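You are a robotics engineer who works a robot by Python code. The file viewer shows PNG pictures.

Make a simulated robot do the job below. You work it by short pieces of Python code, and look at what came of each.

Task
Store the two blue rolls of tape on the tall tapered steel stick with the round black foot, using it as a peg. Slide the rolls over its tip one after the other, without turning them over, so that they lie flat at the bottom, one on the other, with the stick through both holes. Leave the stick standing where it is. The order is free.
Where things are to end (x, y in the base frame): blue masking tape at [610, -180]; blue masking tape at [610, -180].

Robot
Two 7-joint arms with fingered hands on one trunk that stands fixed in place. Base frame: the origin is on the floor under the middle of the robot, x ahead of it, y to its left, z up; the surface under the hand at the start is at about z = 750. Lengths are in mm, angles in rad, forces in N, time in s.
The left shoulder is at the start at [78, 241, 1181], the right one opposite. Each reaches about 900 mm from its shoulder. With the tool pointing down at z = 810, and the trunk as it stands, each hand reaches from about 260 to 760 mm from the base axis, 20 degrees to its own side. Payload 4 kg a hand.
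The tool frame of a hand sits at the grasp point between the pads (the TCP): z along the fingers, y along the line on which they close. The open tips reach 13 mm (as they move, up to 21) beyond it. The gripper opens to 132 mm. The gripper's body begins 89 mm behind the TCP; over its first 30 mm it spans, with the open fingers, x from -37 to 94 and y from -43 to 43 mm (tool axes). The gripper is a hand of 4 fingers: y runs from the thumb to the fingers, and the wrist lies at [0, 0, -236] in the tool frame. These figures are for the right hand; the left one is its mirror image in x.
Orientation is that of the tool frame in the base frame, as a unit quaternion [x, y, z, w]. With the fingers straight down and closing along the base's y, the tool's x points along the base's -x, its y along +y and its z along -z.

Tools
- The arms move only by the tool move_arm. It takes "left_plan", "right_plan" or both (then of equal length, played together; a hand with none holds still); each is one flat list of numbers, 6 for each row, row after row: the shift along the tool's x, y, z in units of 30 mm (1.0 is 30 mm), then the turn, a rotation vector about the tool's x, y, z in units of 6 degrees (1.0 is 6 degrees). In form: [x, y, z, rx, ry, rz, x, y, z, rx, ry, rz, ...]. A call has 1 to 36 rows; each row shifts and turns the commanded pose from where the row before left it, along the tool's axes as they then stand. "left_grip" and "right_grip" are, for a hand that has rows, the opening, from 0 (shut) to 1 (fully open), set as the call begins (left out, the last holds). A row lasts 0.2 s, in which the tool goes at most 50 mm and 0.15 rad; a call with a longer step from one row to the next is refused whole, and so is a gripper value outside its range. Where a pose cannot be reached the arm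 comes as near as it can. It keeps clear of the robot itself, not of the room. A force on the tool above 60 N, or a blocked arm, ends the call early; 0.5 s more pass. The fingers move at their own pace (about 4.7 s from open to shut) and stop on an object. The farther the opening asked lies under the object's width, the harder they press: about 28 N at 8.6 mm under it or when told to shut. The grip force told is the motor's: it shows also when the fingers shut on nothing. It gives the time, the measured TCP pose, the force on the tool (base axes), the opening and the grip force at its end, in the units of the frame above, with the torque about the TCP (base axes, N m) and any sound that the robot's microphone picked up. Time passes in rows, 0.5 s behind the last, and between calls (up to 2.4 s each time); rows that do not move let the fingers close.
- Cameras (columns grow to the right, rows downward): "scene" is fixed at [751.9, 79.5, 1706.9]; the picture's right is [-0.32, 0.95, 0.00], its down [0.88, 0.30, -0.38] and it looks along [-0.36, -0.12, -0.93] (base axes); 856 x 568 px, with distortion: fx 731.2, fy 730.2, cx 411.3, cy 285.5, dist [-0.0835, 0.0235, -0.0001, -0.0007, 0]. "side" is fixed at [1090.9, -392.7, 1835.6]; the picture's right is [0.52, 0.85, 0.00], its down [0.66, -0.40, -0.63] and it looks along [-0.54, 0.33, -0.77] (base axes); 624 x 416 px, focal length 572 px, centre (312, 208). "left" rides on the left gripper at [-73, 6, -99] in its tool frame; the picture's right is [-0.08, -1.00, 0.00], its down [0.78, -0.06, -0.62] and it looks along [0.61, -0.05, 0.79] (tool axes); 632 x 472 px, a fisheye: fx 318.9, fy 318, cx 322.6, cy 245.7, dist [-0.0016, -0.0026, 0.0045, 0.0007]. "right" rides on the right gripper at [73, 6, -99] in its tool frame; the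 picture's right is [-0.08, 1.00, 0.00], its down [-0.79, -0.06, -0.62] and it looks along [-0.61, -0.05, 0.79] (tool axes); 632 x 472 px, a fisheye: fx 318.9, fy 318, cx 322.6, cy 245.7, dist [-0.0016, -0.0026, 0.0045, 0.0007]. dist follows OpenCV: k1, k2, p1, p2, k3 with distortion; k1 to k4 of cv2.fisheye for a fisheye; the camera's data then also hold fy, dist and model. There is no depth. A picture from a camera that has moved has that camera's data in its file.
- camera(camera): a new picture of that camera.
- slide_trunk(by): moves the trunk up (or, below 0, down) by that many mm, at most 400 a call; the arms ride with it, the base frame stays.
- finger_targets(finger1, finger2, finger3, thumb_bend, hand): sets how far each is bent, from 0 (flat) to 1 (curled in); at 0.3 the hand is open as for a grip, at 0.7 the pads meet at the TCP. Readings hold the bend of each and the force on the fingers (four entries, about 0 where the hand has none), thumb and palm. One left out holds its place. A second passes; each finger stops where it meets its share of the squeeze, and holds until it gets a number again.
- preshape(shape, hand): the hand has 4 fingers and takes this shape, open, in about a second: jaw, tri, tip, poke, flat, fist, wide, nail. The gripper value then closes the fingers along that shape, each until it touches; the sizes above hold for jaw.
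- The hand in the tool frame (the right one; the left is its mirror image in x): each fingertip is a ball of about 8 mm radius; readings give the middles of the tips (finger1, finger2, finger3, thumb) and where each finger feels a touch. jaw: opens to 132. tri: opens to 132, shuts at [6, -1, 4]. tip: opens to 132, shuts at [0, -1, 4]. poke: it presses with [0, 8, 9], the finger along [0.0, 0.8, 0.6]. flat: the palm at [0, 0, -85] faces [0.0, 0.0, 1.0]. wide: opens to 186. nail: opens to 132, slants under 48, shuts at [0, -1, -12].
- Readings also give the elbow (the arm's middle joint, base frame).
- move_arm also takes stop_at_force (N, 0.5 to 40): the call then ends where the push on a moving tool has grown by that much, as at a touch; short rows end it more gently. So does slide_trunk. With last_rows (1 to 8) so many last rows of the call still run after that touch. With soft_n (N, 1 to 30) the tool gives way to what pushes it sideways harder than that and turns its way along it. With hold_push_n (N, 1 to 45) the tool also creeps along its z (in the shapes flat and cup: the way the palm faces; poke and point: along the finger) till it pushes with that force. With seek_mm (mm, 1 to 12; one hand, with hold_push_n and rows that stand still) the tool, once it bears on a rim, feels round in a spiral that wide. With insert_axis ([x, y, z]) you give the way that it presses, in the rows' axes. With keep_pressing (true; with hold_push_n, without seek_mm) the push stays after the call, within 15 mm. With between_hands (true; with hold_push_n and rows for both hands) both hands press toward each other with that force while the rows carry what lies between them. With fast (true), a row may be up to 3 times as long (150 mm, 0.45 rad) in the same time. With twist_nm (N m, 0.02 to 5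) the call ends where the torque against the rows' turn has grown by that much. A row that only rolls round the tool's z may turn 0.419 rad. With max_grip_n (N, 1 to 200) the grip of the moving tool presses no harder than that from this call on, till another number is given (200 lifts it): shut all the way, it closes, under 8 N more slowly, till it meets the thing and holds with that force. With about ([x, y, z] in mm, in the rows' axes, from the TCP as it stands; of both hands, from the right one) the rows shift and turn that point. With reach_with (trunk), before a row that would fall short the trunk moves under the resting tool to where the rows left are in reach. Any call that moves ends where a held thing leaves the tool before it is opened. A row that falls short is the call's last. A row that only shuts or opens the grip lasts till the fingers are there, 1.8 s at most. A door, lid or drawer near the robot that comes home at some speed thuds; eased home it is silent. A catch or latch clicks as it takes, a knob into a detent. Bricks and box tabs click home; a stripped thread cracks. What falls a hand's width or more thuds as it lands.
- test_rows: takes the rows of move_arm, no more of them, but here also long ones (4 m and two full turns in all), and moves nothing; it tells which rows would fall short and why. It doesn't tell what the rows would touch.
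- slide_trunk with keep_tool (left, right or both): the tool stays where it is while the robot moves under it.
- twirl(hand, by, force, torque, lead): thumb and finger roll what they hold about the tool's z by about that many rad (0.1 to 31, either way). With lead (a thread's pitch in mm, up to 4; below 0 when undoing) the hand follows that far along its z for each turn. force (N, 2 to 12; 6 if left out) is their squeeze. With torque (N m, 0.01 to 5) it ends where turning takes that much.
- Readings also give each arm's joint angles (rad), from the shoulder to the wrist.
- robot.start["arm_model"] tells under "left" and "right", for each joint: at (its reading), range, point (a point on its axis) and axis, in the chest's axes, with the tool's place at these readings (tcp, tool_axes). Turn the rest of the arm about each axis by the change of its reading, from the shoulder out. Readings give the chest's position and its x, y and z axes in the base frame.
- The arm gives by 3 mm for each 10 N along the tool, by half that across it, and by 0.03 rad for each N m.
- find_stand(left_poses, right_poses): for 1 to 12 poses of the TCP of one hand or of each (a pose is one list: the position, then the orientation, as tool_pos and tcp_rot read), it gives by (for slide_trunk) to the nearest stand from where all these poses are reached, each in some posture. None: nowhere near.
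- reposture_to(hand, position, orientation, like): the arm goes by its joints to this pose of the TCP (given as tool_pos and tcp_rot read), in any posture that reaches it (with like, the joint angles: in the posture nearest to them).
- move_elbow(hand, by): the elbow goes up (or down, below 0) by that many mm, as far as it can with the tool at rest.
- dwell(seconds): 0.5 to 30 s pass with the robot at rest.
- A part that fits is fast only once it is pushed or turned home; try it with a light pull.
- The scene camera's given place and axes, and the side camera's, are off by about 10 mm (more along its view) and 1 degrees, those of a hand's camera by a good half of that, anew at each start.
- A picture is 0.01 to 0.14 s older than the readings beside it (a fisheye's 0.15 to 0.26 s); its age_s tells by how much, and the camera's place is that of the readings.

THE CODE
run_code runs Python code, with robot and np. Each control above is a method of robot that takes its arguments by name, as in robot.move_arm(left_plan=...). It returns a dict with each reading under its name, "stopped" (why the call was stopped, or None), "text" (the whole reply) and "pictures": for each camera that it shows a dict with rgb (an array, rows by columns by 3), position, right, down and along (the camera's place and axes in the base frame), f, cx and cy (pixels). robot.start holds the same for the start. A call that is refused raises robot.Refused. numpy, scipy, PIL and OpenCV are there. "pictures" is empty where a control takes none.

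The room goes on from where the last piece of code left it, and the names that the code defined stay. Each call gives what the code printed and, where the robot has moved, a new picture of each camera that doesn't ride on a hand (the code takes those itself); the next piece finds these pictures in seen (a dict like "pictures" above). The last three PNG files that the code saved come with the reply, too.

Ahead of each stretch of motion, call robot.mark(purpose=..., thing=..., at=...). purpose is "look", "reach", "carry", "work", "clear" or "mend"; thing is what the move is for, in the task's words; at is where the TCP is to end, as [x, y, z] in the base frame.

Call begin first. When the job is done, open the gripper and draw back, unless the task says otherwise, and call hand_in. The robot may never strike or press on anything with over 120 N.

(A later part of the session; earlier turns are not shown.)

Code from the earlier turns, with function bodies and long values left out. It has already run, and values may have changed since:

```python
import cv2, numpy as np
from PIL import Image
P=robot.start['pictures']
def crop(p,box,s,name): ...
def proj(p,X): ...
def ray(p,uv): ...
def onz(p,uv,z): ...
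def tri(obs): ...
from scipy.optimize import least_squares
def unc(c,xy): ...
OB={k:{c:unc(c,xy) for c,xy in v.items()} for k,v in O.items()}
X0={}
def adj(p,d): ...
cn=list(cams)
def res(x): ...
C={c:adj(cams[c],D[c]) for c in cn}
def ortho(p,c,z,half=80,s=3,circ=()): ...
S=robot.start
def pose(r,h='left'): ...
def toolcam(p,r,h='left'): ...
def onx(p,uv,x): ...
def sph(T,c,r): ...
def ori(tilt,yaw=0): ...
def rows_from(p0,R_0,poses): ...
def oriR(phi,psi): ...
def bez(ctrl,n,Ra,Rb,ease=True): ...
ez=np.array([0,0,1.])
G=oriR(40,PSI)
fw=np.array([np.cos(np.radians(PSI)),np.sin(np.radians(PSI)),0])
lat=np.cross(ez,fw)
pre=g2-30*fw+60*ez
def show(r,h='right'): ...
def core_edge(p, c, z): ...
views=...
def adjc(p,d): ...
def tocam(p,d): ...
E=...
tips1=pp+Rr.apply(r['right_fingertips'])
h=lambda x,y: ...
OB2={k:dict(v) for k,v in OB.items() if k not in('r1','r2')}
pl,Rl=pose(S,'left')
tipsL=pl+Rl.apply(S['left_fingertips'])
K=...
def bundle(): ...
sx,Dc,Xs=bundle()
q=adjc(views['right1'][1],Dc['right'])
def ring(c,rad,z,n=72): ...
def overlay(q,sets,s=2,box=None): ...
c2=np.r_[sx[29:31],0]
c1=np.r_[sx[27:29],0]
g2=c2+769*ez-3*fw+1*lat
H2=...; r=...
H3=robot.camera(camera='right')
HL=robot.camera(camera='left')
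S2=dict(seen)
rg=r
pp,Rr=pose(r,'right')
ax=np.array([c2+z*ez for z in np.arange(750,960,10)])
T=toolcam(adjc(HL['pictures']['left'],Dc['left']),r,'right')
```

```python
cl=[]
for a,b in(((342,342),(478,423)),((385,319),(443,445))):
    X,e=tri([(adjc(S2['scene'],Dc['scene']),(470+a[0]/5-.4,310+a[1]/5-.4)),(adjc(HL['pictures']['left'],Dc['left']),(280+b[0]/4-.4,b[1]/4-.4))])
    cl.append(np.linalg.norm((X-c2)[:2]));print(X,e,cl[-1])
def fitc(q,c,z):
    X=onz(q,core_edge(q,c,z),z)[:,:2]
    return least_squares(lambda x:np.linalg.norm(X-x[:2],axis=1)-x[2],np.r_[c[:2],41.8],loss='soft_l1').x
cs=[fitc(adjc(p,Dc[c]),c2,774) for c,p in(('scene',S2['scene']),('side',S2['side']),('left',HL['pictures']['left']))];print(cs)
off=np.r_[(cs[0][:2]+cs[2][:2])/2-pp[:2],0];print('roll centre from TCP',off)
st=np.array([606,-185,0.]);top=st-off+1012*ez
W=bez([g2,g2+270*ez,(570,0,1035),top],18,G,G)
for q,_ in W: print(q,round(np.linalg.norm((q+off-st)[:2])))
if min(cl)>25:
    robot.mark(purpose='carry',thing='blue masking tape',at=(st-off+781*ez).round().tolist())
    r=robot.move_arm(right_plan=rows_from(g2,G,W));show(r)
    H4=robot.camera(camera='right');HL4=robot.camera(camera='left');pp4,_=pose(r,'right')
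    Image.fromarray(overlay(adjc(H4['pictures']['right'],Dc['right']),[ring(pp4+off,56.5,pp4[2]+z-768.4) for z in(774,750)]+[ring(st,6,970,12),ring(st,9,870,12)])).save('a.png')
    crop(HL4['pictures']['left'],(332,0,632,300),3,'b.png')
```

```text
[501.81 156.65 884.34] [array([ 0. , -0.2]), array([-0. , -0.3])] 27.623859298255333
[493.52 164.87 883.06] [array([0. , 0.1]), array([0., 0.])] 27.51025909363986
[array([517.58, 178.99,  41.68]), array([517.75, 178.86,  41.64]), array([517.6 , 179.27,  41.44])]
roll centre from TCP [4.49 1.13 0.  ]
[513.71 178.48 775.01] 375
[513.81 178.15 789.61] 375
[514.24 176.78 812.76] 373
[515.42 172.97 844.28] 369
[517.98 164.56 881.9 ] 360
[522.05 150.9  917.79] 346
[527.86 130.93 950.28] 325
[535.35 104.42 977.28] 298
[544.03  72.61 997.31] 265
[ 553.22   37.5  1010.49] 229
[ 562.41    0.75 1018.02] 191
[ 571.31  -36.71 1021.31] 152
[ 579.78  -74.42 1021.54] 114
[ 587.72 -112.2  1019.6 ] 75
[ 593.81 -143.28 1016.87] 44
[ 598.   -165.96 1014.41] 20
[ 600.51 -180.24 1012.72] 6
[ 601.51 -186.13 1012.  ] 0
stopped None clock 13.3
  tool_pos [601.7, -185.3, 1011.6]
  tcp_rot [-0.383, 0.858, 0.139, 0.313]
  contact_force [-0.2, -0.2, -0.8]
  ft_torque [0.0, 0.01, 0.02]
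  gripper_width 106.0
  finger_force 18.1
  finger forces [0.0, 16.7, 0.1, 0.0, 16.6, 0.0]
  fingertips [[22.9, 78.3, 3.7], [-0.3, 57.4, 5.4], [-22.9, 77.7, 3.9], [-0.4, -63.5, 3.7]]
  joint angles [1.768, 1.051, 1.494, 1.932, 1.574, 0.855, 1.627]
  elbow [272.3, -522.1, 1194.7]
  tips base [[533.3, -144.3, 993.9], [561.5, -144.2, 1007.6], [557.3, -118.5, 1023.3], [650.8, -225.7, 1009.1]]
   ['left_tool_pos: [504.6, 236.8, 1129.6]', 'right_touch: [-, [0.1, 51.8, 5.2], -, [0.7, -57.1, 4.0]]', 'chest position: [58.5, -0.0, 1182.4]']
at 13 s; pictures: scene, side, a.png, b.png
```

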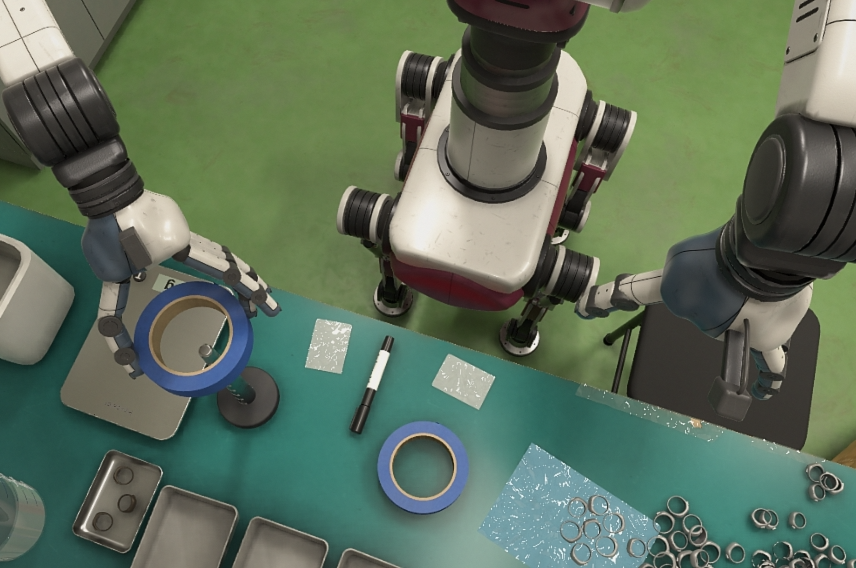

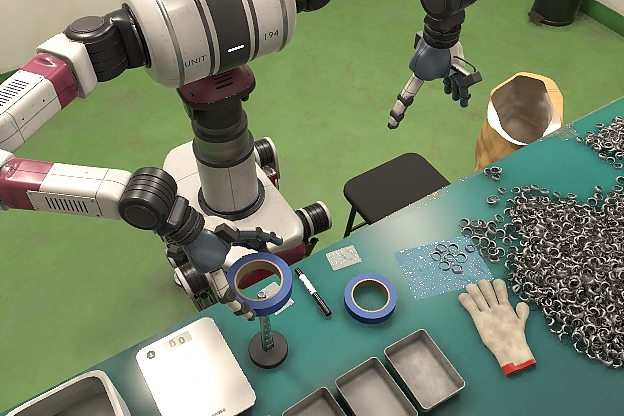

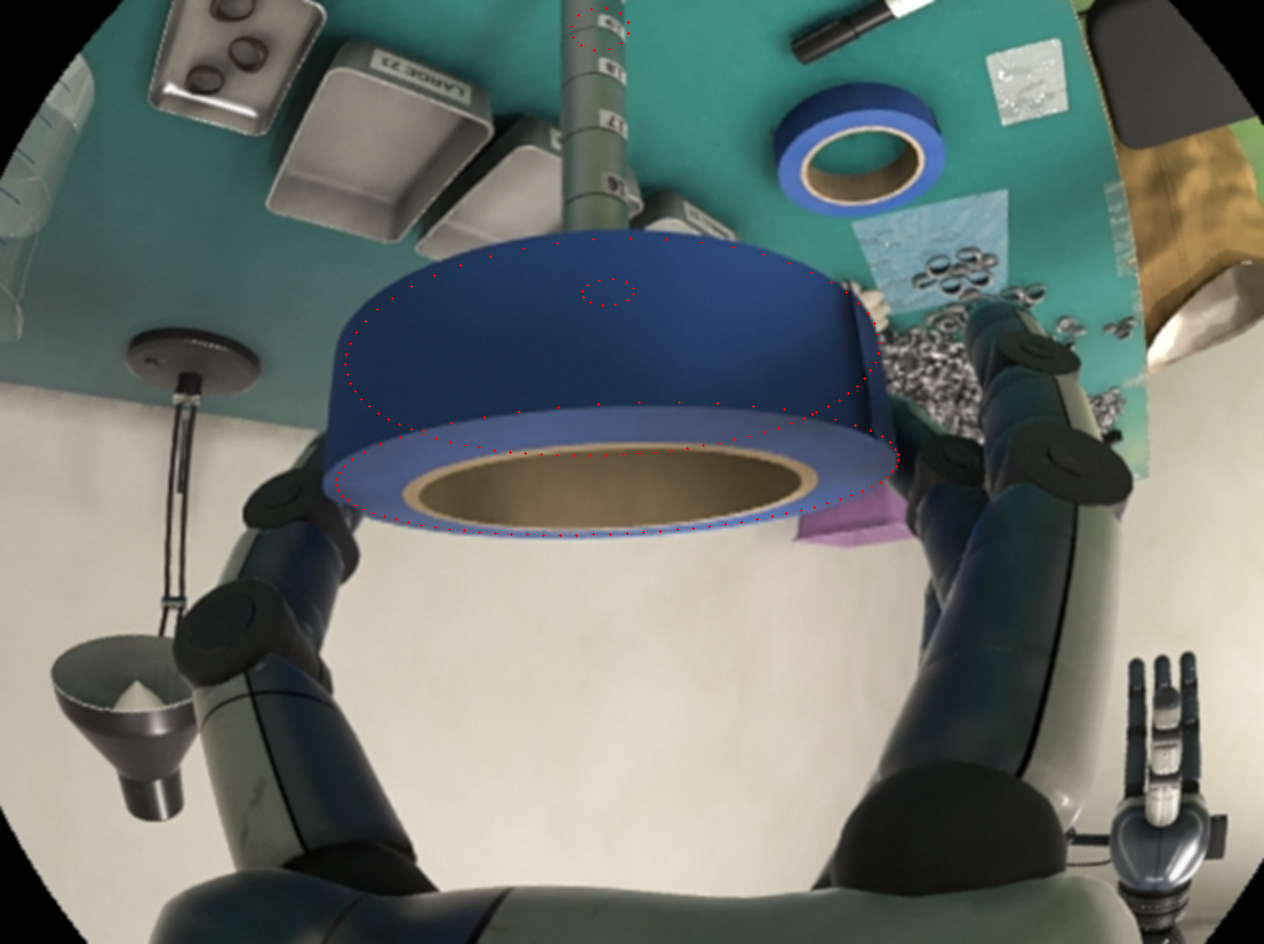

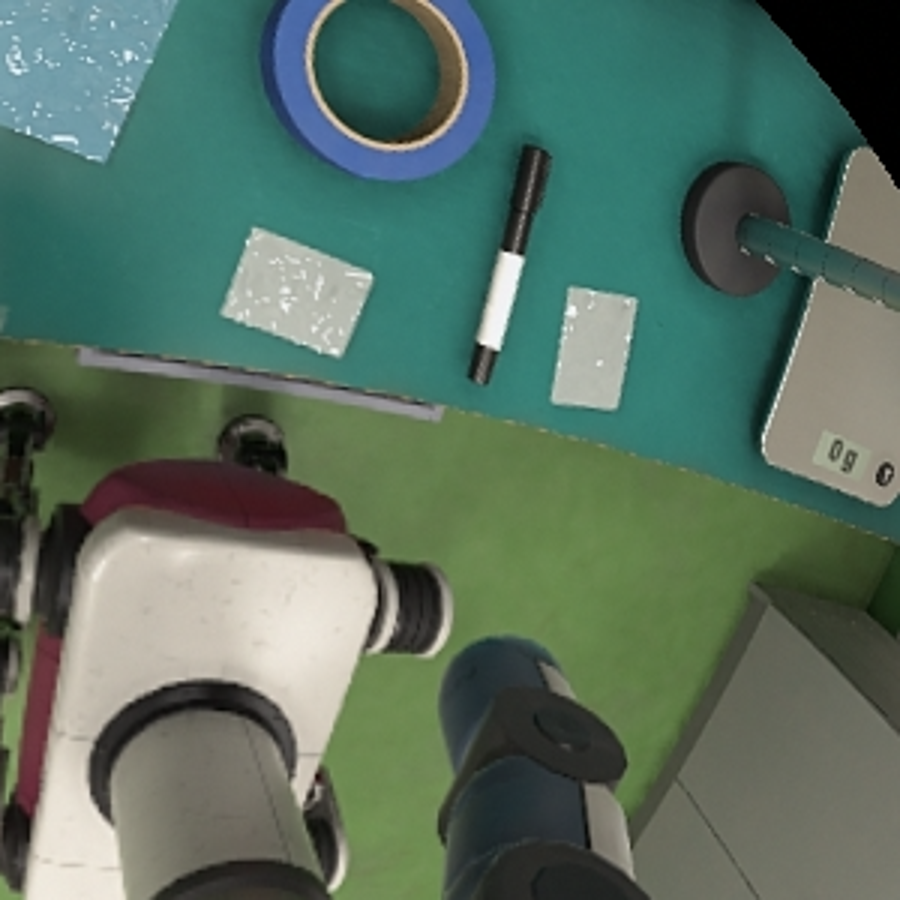

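```python
S4=dict(seen)
def fit3(pics,c,z):
    Q=[adjc(p,Dc[n]) for n,p in pics.items()];U=[core_edge(q,c,z) for q in Q]
    s=least_squares(lambda x:np.concatenate([np.linalg.norm(onz(q,u,x[2])[:,:2]-x[:2],axis=1)-41.65 for q,u in zip(Q,U) if len(u)]),np.r_[c[:2],z],loss='soft_l1',f_scale=.5)
    return s.x,[len(u) for u in U],round(float(np.std(s.fun)),2)
f4=fit3({k:S4[k] for k in('scene','side')},st,1017);print(f4)
off=np.r_[f4[0][:2]-pp4[:2],0];print(off)
st=np.array([606,-185.5,0.])
goal=st-off+781*ez
W=bez([top,goal+160*ez,goal+15*ez],12,G,G)
t=robot.test_rows(right_plan=rows_from(top,G,W+[(goal,G)]))['text'];print(t,goal)
if np.linalg.norm((goal-top)[:2])<5 and t.startswith('every'):
    robot.mark(purpose='carry',thing='blue masking tape',at=goal.round().tolist())
    r=robot.move_arm(right_plan=rows_from(top,G,W));show(r)
    pics={k:robot.camera(camera=k)['pictures'][k] for k in('scene','side','left')};pp5,_=pose(r,'right')
    print(fit3(pics,st,pp5[2]+5.6))
    H5=robot.camera(camera='right')
    Image.fromarray(overlay(adjc(H5['pictures']['right'],Dc['right']),[ring(pp5+off,56.5,pp5[2]+z-768.4) for z in(774,750)]+[ring(st,40,750),ring(st,10,830,12)])).save('a.png')
    crop(pics['left'],(482,0,632,170),5,'b.png')
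```

```text
(array([ 605.63, -186.73, 1019.59]), [31, 26], 0.59)
[ 3.93 -1.43  0.  ]
every row is in reach
right fingertips at the last pose, as now bent (base frame): [[534.0, -143.0, 763.0], [562.0, -143.0, 777.0], [558.0, -117.0, 793.0], [650.0, -224.0, 778.0]] [ 602.07 -184.07  781.  ]
stopped None clock 16.2
  tool_pos [600.7, -183.0, 795.8]
  tcp_rot [-0.381, 0.858, 0.138, 0.314]
  contact_force [0.3, -0.1, -1.8]
  ft_torque [0.01, 0.0, -0.02]
  gripper_width 106.0
  finger_force 17.9
  finger forces [0.1, 16.6, 0.1, 0.0, 16.6, 0.1]
  fingertips [[22.9, 78.3, 3.7], [-0.3, 57.4, 5.4], [-22.9, 77.7, 3.9], [-0.4, -63.5, 3.7]]
  joint angles [1.403, 0.932, 1.328, 1.744, 1.236, 0.454, 1.676]
  elbow [298.6, -499.3, 1112.9]
  tips base [[532.5, -141.7, 778.0], [560.7, -141.7, 791.7], [556.5, -116.0, 807.4], [649.6, -223.6, 793.4]]
   ['left_tool_pos: [504.5, 236.9, 1129.6]', 'right_touch: [-, [0.1, 51.8, 5.9], -, [0.5, -56.9, 4.2]]', 'chest position: [58.1, 0.2, 1183.2]']
(array([ 605.53, -185.2 ,  802.25]), [25, 21, 27], 0.27)
at 16 s; pictures: scene, side, a.png, b.png
```

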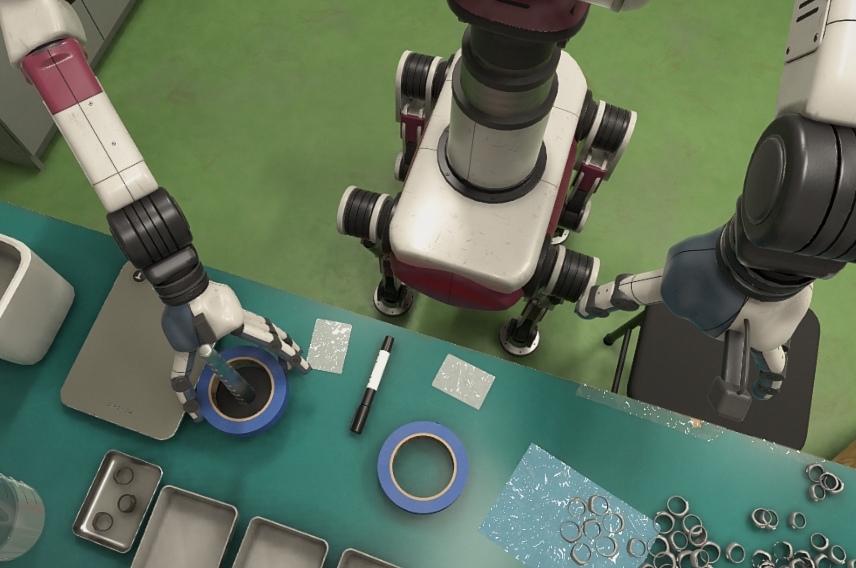

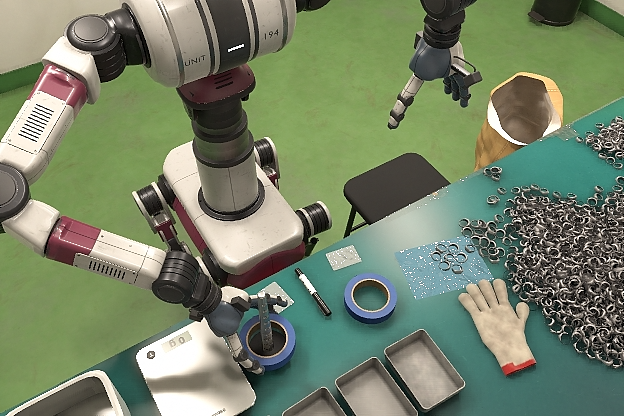

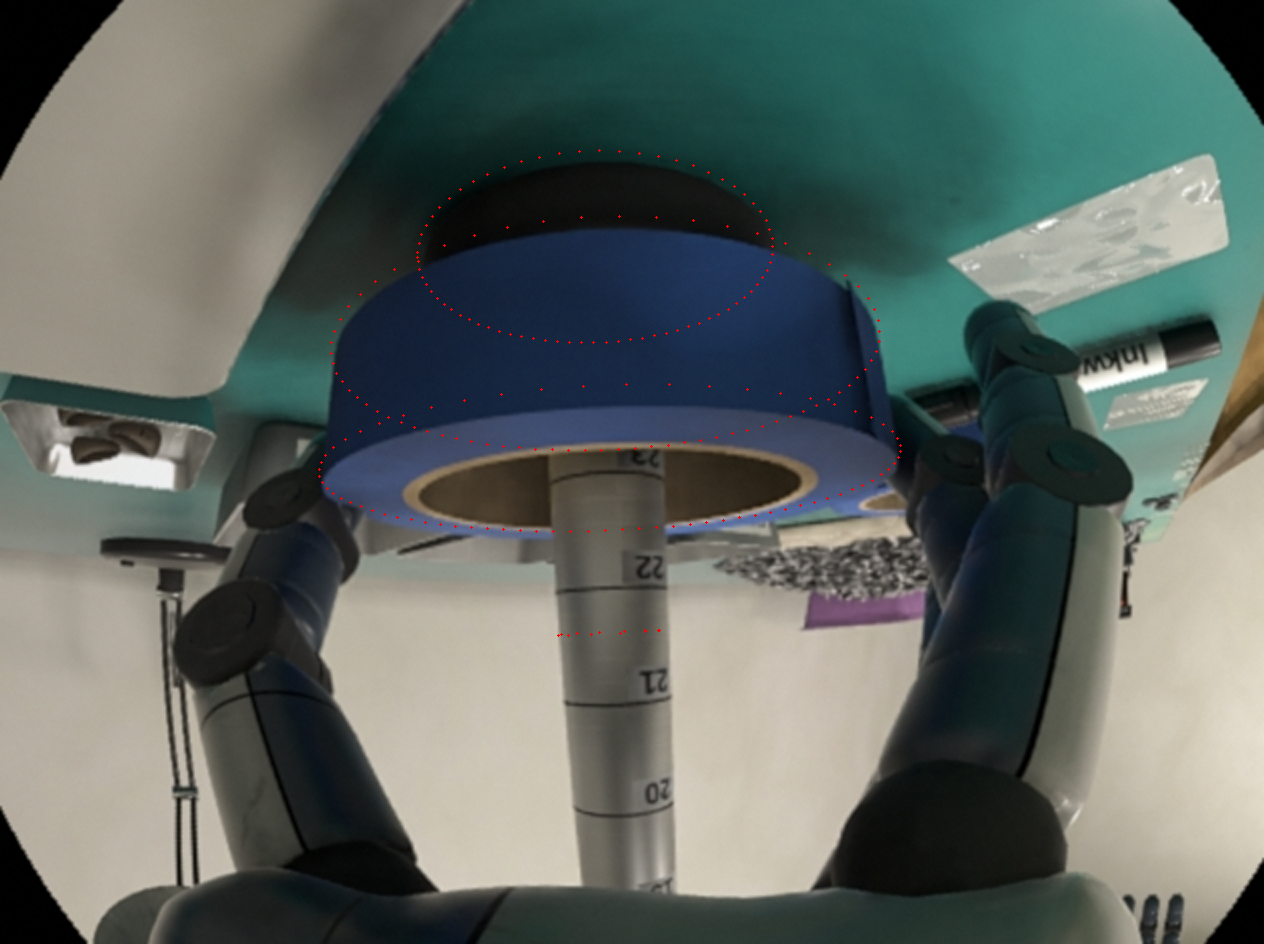

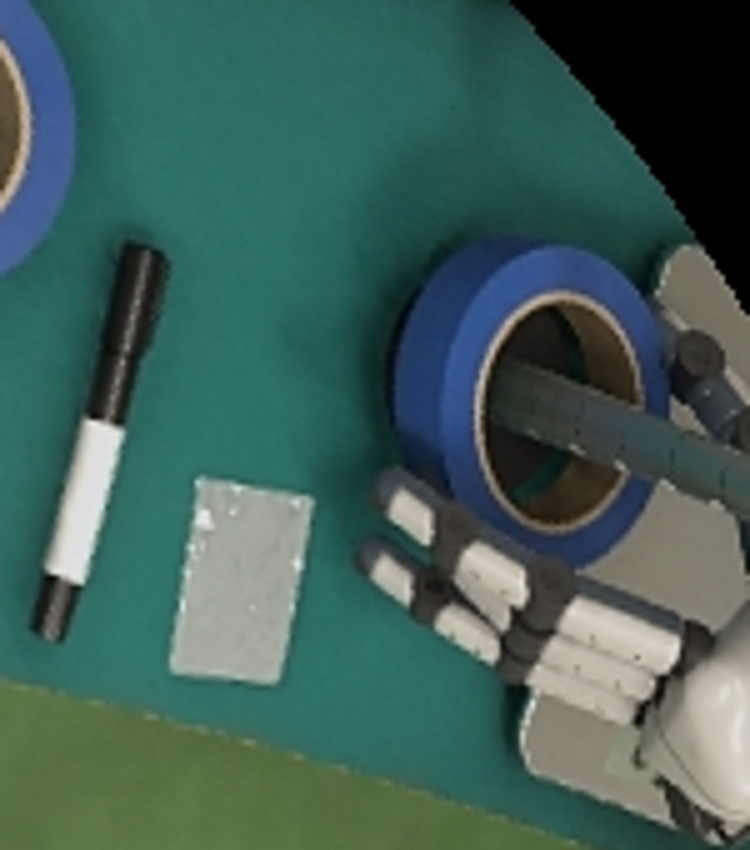

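```python
a=goal+15*ez
W=[(a-d*ez,G) for d in (4,8,11,13,14.5,16,17.5,19)]
r=robot.move_arm(right_plan=rows_from(a,G,W),stop_at_force=3);show(r);print(r['text'][:300])
pics={k:robot.camera(camera=k)['pictures'][k] for k in('scene','side','left')};pp6,R6=pose(r,'right')
print(fit3(pics,st,pp6[2]+5.6))
H6=robot.camera(camera='right');crop(H6['pictures']['right'],(0,0,632,472),2,'a.png')
```

```text
stopped stopped in row 6 (right hand): the force on the tool changed by as much as was asked; the commanded pose now lies on the row's line, as far along as the tool got clock 18.0
  tool_pos [601.4, -184.2, 785.1]
  tcp_rot [-0.382, 0.858, 0.139, 0.314]
  contact_force [-0.6, 0.5, 1.2]
  ft_torque [-0.05, -0.02, 0.01]
  gripper_width 106.0
  finger_force 17.9
  finger forces [0.0, 16.8, 0.0, 0.1, 16.6, 0.1]
  fingertips [[22.9, 78.3, 3.7], [-0.3, 57.4, 5.4], [-22.9, 77.7, 3.9], [-0.4, -63.5, 3.7]]
  joint angles [1.386, 0.918, 1.321, 1.717, 1.227, 0.431, 1.674]
  elbow [297.7, -495.6, 1105.4]
  tips base [[533.1, -143.0, 767.4], [561.3, -143.0, 781.1], [557.1, -117.3, 796.8], [650.4, -224.7, 782.6]]
   ['left_tool_pos: [504.4, 237.0, 1129.5]', 'right_touch: [-, [0.3, 52.6, 5.4], -, [-0.5, -56.8, 3.6]]', 'chest position: [58.0, 0.3, 1183.2]']
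clock: 18.0
left_tool_pos: [504.4, 237.0, 1129.5]
left_tcp_rot: [0.0, 1.0, 0.0, 0.001]
left_contact_force: [-0.4, 0.0, 0.7]
left_ft_torque: [0.03, 0.01, 0.01]
left_gripper_width: 131.8
left_finger_force: 0.0
left_shape: jaw
left_bend: [0.3, 0.3, 0.3, 0.3]
left_finger forces: [0.0, 0.0, 0.0, 0.0, 0.0
(array([ 606.34, -185.25,  790.72]), [25, 19, 29], 0.26)
at 18 s; pictures: scene, side, a.png
```

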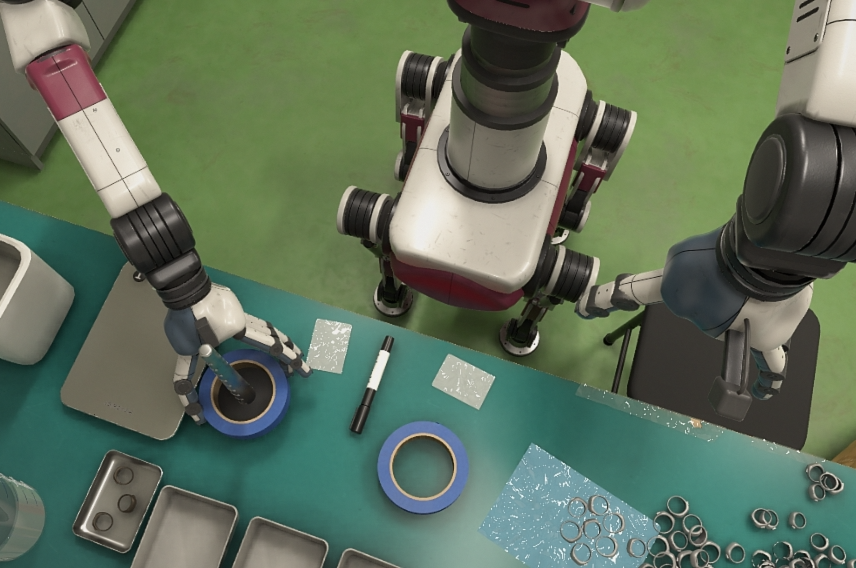

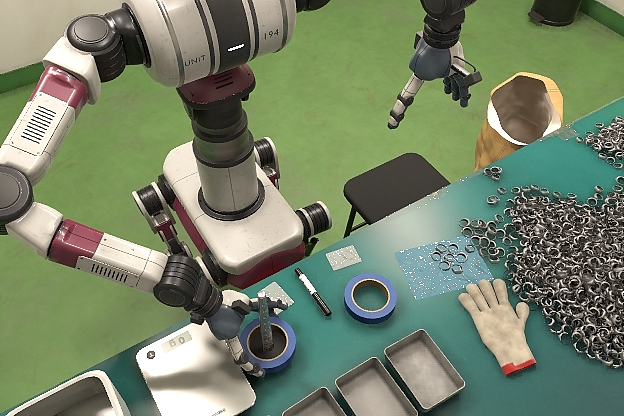

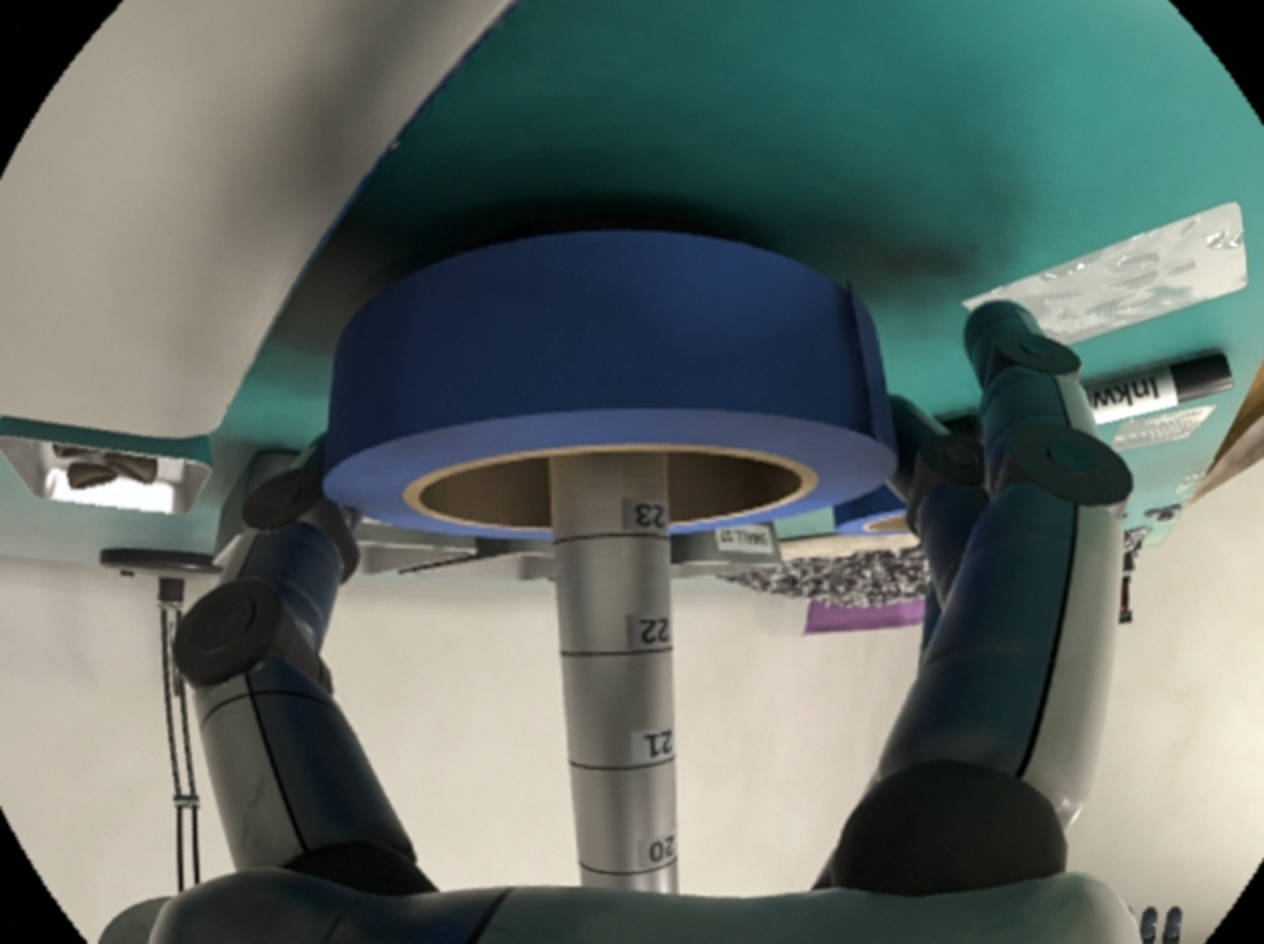

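```python
g1=c1+769.5*ez-3*fw+2*lat
pre1=g1+32*ez-6*fw
HP=np.array([[0,-76,4],[0,-75,-14],[0,-61,-45],[0,-36,-85],[-35,-40,-90],[35,-40,-90],[-52,0,-105],[0,74,5],[23,101,-12],[-23,101,-12],[85,0,-95]])
def clear(W,ztop):
    m1=m2=1e9
    Q=np.array([q for q,_ in W]);Q=np.concatenate([np.linspace(a,b,8) for a,b in zip(Q[:-1],Q[1:])])
    for q in Q:
        X=q+G.apply(HP);d=np.linalg.norm(X[:,:2]-st[:2],axis=1)
        m1=min(m1,(np.hypot(np.maximum(d-11,0),np.maximum(X[:,2]-971,0))-10).min())
        m2=min(m2,(np.hypot(np.maximum(d-57,0),np.maximum(X[:,2]-ztop,0))-9).min())
    return round(m1,1),round(m2,1)
W=bez([pp6,pp6+[-30,-35,95],(410,-260,865),(440,-60,860),(600,35,865),pre1],17,R6,G)
for q,_ in W: print(q)
cc=clear([(pp6,G)]+W,790);print(cc)
t=robot.test_rows(right_plan=rows_from(pp6,R6,W+[(g1,G)]))['text'];print(t)
robot.mark(purpose='clear',thing='blue masking tape',at=pp6.round().tolist())
r=robot.move_arm(right_plan=[0]*6,right_grip=1.0);show(r)
pics={k:robot.camera(camera=k)['pictures'][k] for k in('scene','side','left')}
print(fit3(pics,st,789))
H7=robot.camera(camera='right');crop(H7['pictures']['right'],(0,0,632,472),2,'a.png')
```

```text
[ 599.65 -186.07  790.04]
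[ 594.09 -190.73  801.44]
[ 581.76 -197.8   817.48]
[ 559.47 -204.82  835.21]
[ 529.27 -204.77  849.9 ]
[ 501.11 -189.36  858.57]
[ 487.07 -159.3   861.44]
[ 487.66 -125.67  861.08]
[496.91 -93.26 859.24]
[511.39 -62.88 856.39]
[529.42 -34.57 852.46]
[550.04  -8.36 847.04]
[572.5   15.64 839.22]
[592.63  34.35 828.8 ]
[606.16  46.03 817.02]
[612.44  51.72 806.56]
[613.98  53.45 801.5 ]
(np.float64(9.1), np.float64(5.5))
every row is in reach
right fingertips at the last pose, as now bent (base frame): [[550.0, 99.0, 750.0], [578.0, 100.0, 763.0], [574.0, 125.0, 779.0], [667.0, 18.0, 764.0]]
stopped None clock 19.6
  tool_pos [601.4, -184.1, 785.0]
  tcp_rot [-0.383, 0.858, 0.139, 0.313]
  contact_force [-0.1, -0.3, 0.1]
  ft_torque [0.0, 0.03, 0.07]
  gripper_width 132.1
  finger_force 0.0
  finger forces [0.0, 0.1, 0.1, 0.0, 0.0, 0.0]
  fingertips [[22.7, 101.7, -12.0], [0.2, 74.6, 5.4], [-23.0, 99.2, -9.2], [0.6, -76.0, 3.7]]
  joint angles [1.386, 0.918, 1.321, 1.717, 1.229, 0.431, 1.672]
  elbow [295.5, -494.3, 1108.9]
  tips base [[509.0, -134.8, 779.5], [548.1, -131.8, 780.6], [535.4, -109.1, 806.7], [659.2, -233.4, 781.9]]
   ['left_tool_pos: [504.5, 237.0, 1129.6]', 'chest position: [58.1, 0.2, 1183.2]']
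(array([ 606.3 , -185.13,  790.42]), [27, 19, 32], 0.26)
at 20 s; pictures: scene, side, a.png
```

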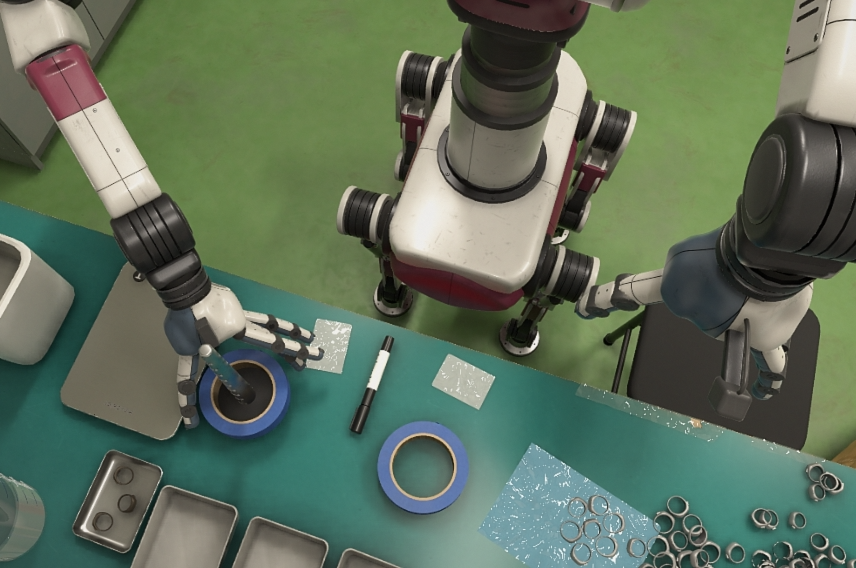

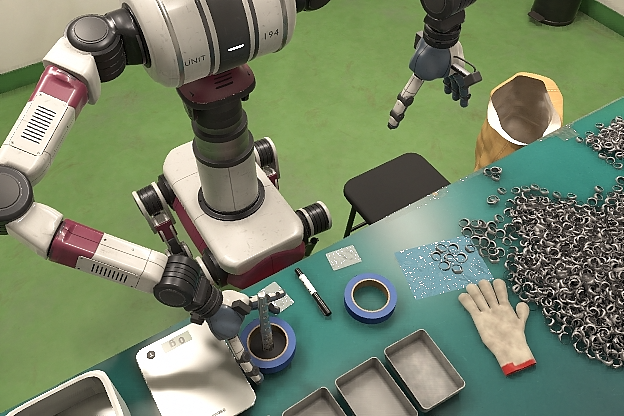

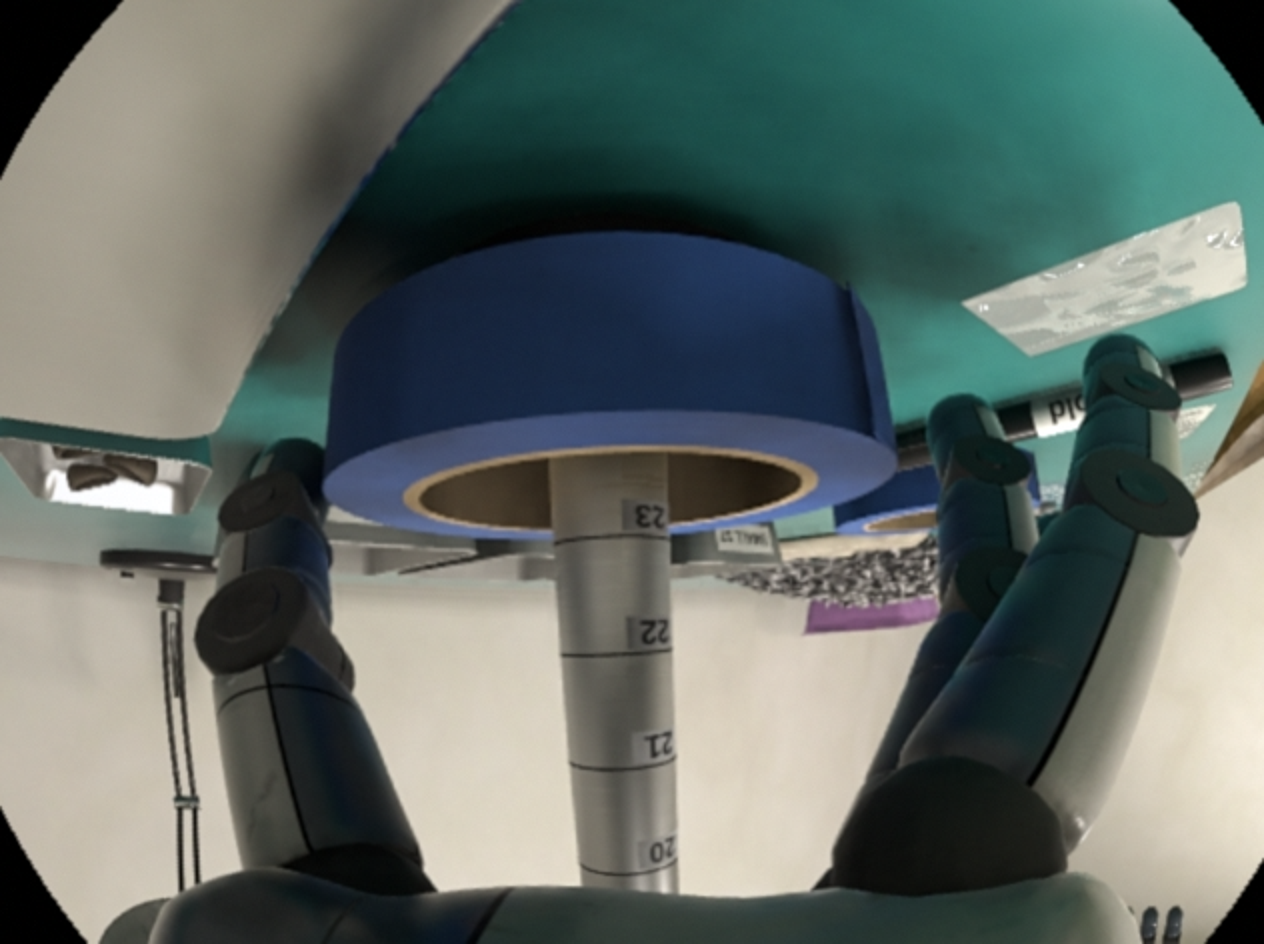

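```python
print(rg['right_bend'],r['right_bend'])
p7,R7=pose(r,'right')
W=bez([p7,p7+[-30,-35,95],(400,-265,865),(430,-70,860),(600,35,865),g1+75*ez-5*fw,g1],20,R7,G)
print([q.round().tolist() for q,_ in W]);cc=clear(W[2:],791);print(cc)
if min(cc)>12:
    robot.mark(purpose='reach',thing='blue masking tape',at=g1.round().tolist())
    r=robot.move_arm(right_plan=rows_from(p7,R7,W));show(r)
    p8,R8=pose(r,'right');print('err',p8-g1)
    H8=robot.camera(camera='right')
    Image.fromarray(np.hstack([H2['pictures']['right']['rgb'],H8['pictures']['right']['rgb']])).save('a.png')
```

```text
[0.15, 0.4, 0.15, 0.39] [0.02, 0.3, 0.04, 0.3]
[[600.0, -186.0, 789.0], [596.0, -189.0, 798.0], [587.0, -195.0, 811.0], [571.0, -202.0, 826.0], [546.0, -206.0, 841.0], [518.0, -202.0, 852.0], [495.0, -184.0, 859.0], [486.0, -154.0, 861.0], [489.0, -123.0, 861.0], [499.0, -94.0, 860.0], [512.0, -66.0, 858.0], [529.0, -40.0, 855.0], [547.0, -15.0, 851.0], [567.0, 8.0, 845.0], [587.0, 29.0, 836.0], [605.0, 46.0, 820.0], [614.0, 54.0, 801.0], [617.0, 57.0, 784.0], [618.0, 58.0, 774.0], [618.0, 58.0, 770.0]]
(np.float64(27.1), np.float64(12.4))
stopped None clock 24.1
  tool_pos [621.8, 60.9, 777.4]
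  tcp_rot [-0.392, 0.851, 0.121, 0.328]
  contact_force [-0.7, 0.7, 20.0]
  ft_torque [-1.1, -1.23, 0.06]
  gripper_width 132.1
  finger_force 0.0
  finger forces [0.0, 0.0, 0.0, 0.0, 19.0, 0.0]
  fingertips [[23.0, 103.0, -11.8], [0.2, 74.6, 5.4], [-23.0, 97.7, -7.8], [-0.5, -82.9, -0.2]]
  joint angles [1.302, 0.328, 1.424, 1.489, 0.756, 0.682, 2.222]
  elbow [387.9, -326.7, 1053.5]
  tips base [[528.5, 110.2, 766.0], [568.5, 112.8, 769.4], [556.2, 135.6, 793.3], [683.8, 6.1, 782.1]]
   ['left_tool_pos: [502.2, 236.4, 1130.3]', 'right_touch: [-, -, -, [5.4, -86.6, 5.6]]', 'chest position: [55.9, 0.3, 1183.3]']
err [3.81 2.99 7.9 ]
at 24 s; pictures: scene, side, a.png
```

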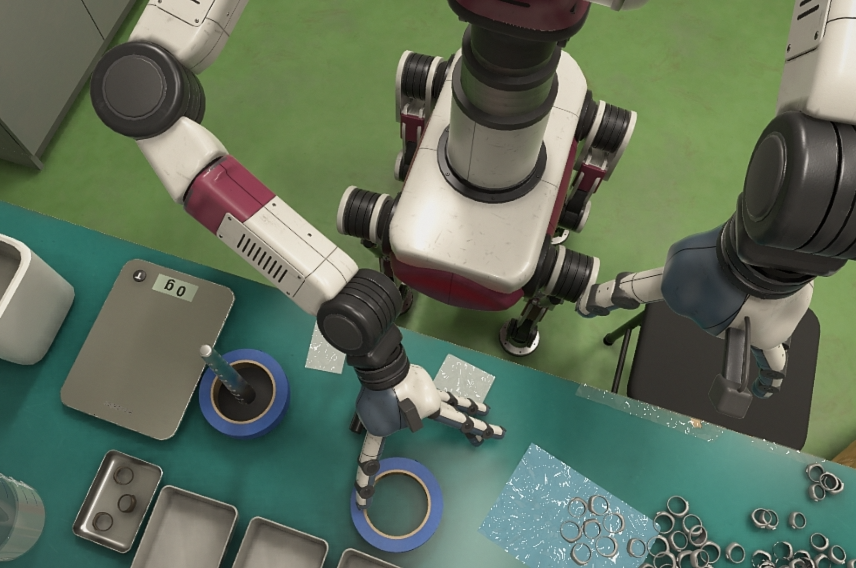

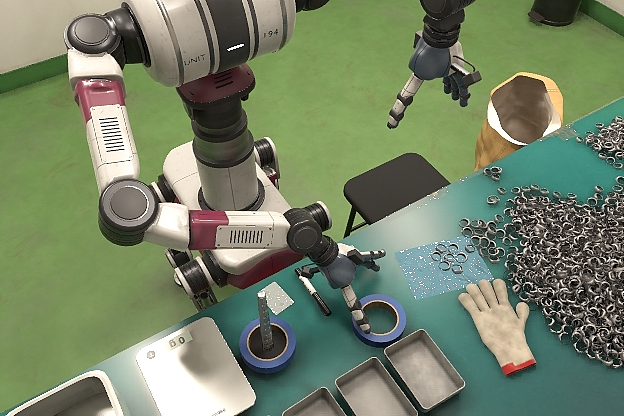

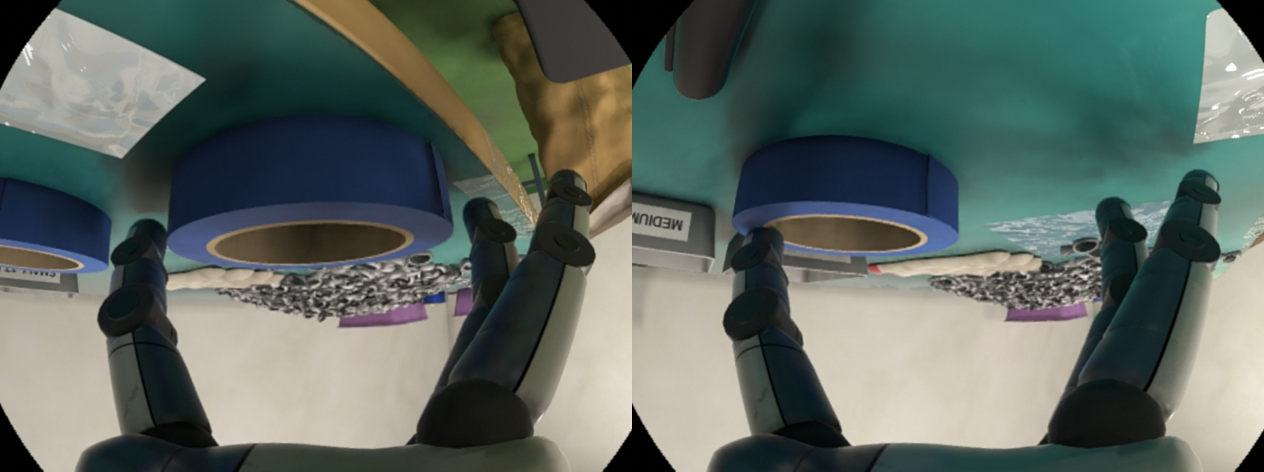

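```python
print(r['text'][-400:])
S8=dict(seen)
cN=onz(adjc(S8['scene'],Dc['scene']),(396,504),774)[0];print(cN)
f8=fit3({k:S8[k] for k in('scene','side')},cN,774);print(f8)
qs=adjc(S8['scene'],Dc['scene']);qd=adjc(S8['side'],Dc['side'])
print('tray corner',tri([(qs,(347,549)),(qd,(385,349))]),tri([(qs,(254,517)),(qd,(336,379))]),tri([(qs,(327,542)),(qd,(376,357))]))
Image.fromarray(np.hstack([ortho(qs,(660,20),774,half=170,s=2),ortho(qd,(660,20),774,half=170,s=2)])).save('a.png')
Image.fromarray(np.hstack([cv2.absdiff(S8['side']['rgb'],P['side']['rgb']),cv2.absdiff(S8['scene']['rgb'],P['scene']['rgb'])[152:]])).save('b.png')
```

```text
[-0.5, -82.9, -0.2]]
right_touch: [-, -, -, [5.4, -86.6, 5.6]]
right_joint angles: [1.302, 0.328, 1.424, 1.489, 0.756, 0.682, 2.222]
right_elbow: [387.9, -326.7, 1053.5]
right joints allow a turn about the tool's z of: [1.571, -4.887]
trunk travel left (down, up): [-195.0, 156.0]
chest position: [55.9, 0.3, 1183.3]
chest axes: [[0.9944, 0.0, -0.1053], [0.0, 1.0, -0.0001], [0.1053, 0.0001, 0.9944]]
[675.56  41.9  774.  ]
(array([674.77,  42.08, 774.7 ]), [29, 26], 0.16)
tray corner (array([744.07,   4.52, 788.22]), [array([0.1, 0.4]), array([-0.2, -0.1])]) (array([ 744.97, -112.83,  791.36]), [array([0.1, 0.4]), array([-0.2, -0.1])]) (array([745.46, -20.09, 784.06]), [array([0.5, 1.8]), array([-1. , -0.4])])
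at 24 s; pictures: a.png, b.png
```

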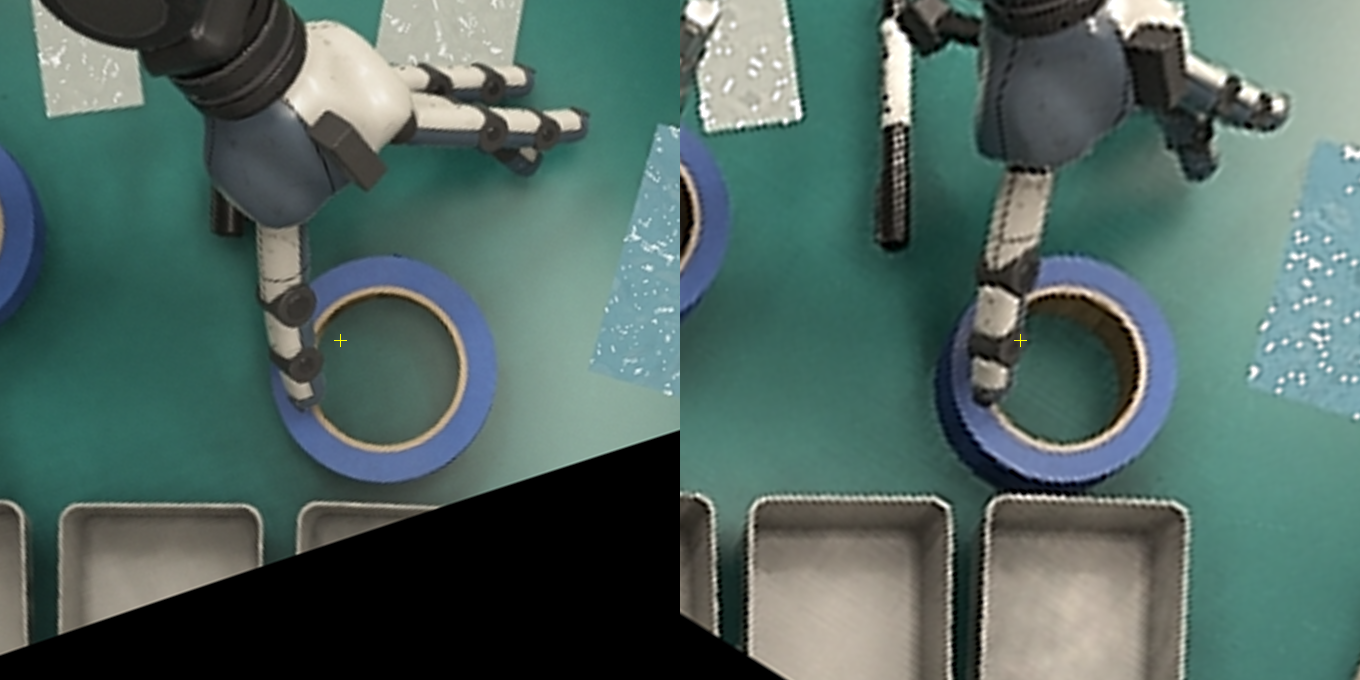

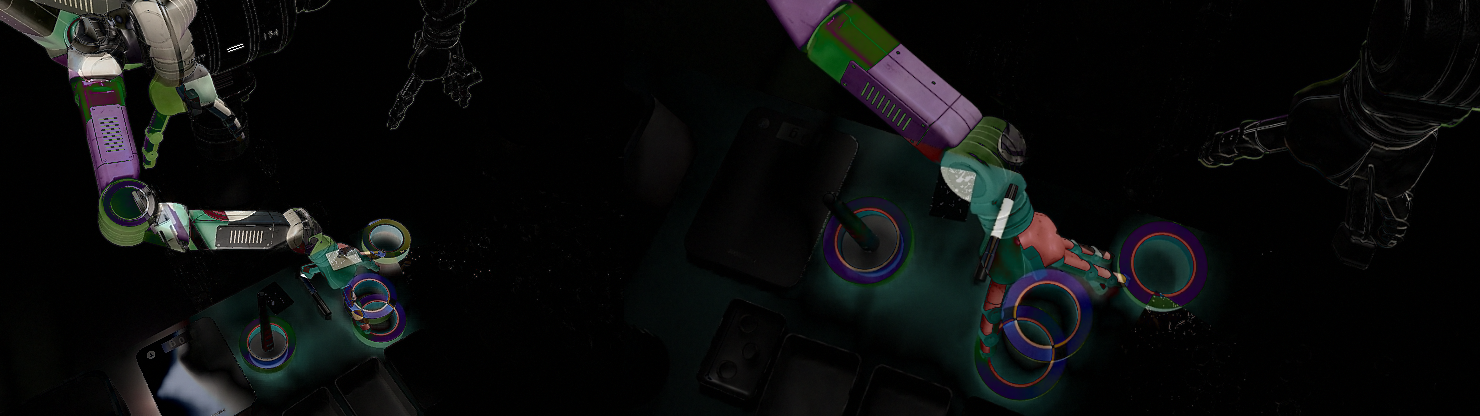

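```python
PS2=28;G2=oriR(40,PS2);fw2=np.array([np.cos(np.radians(PS2)),np.sin(np.radians(PS2)),0]);lat2=np.cross(ez,fw2)
cN=np.r_[f8[0][:2],0];gN=cN+769.5*ez-3*fw2+2*lat2;preN=gN+32*ez-3*fw2
W=[(g1+10*ez,G),(g1+24*ez,G)]+bez([g1+24*ez,g1+52*ez,gN+52*ez-14*fw2,preN],6,G,G2)
t=robot.test_rows(right_plan=rows_from(g1,G,W+[(gN,G2)]))['text'];print(t)
if t.startswith('every'):
    robot.mark(purpose='mend',thing='blue masking tape',at=preN.round().tolist())
    r=robot.move_arm(right_plan=rows_from(g1,G,W));show(r)
    p9,R9=pose(r,'right');print('err',p9-preN,np.degrees((R9*G2.inv()).as_rotvec()))
    pics={k:robot.camera(camera=k)['pictures'][k] for k in('scene','side')}
    f9=fit3(pics,cN,774);print(f9)
    H9=robot.camera(camera='right')
    Image.fromarray(overlay(adjc(H9['pictures']['right'],Dc['right']),[ring(f9[0],56.5,z) for z in(774,750)])).save('a.png')
```

```text
every row is in reach
right fingertips at the last pose, as now bent (base frame): [[601.0, 122.0, 762.0], [641.0, 110.0, 763.0], [637.0, 136.0, 789.0], [711.0, -30.0, 768.0]]
stopped None clock 26.1
  tool_pos [670.4, 42.7, 800.0]
  tcp_rot [-0.225, 0.913, 0.084, 0.329]
  contact_force [-0.6, 0.5, 0.1]
  ft_torque [0.0, 0.02, -0.01]
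  gripper_width 132.1
  finger_force 0.0
  finger forces [0.1, 0.0, 0.1, 0.1, 0.0, 0.1]
  fingertips [[23.0, 103.0, -11.8], [0.2, 74.6, 5.4], [-23.7, 102.2, -11.3], [-0.8, -75.7, 4.1]]
  joint angles [1.307, 0.269, 1.515, 1.405, 0.682, 0.876, 2.52]
  elbow [392.1, -301.9, 1059.0]
  tips base [[600.0, 122.1, 794.9], [638.5, 110.2, 796.1], [632.5, 138.1, 824.4], [708.6, -22.7, 797.0]]
   ['left_tool_pos: [503.4, 235.4, 1128.7]', 'chest position: [57.1, -0.2, 1184.3]']
err [ 1.87  1.67 -1.5 ] [ 0.13  0.4  -0.2 ]
(array([667.57,  49.42, 774.59]), [15, 12], 0.12)
at 26 s; pictures: scene, side, a.png
```

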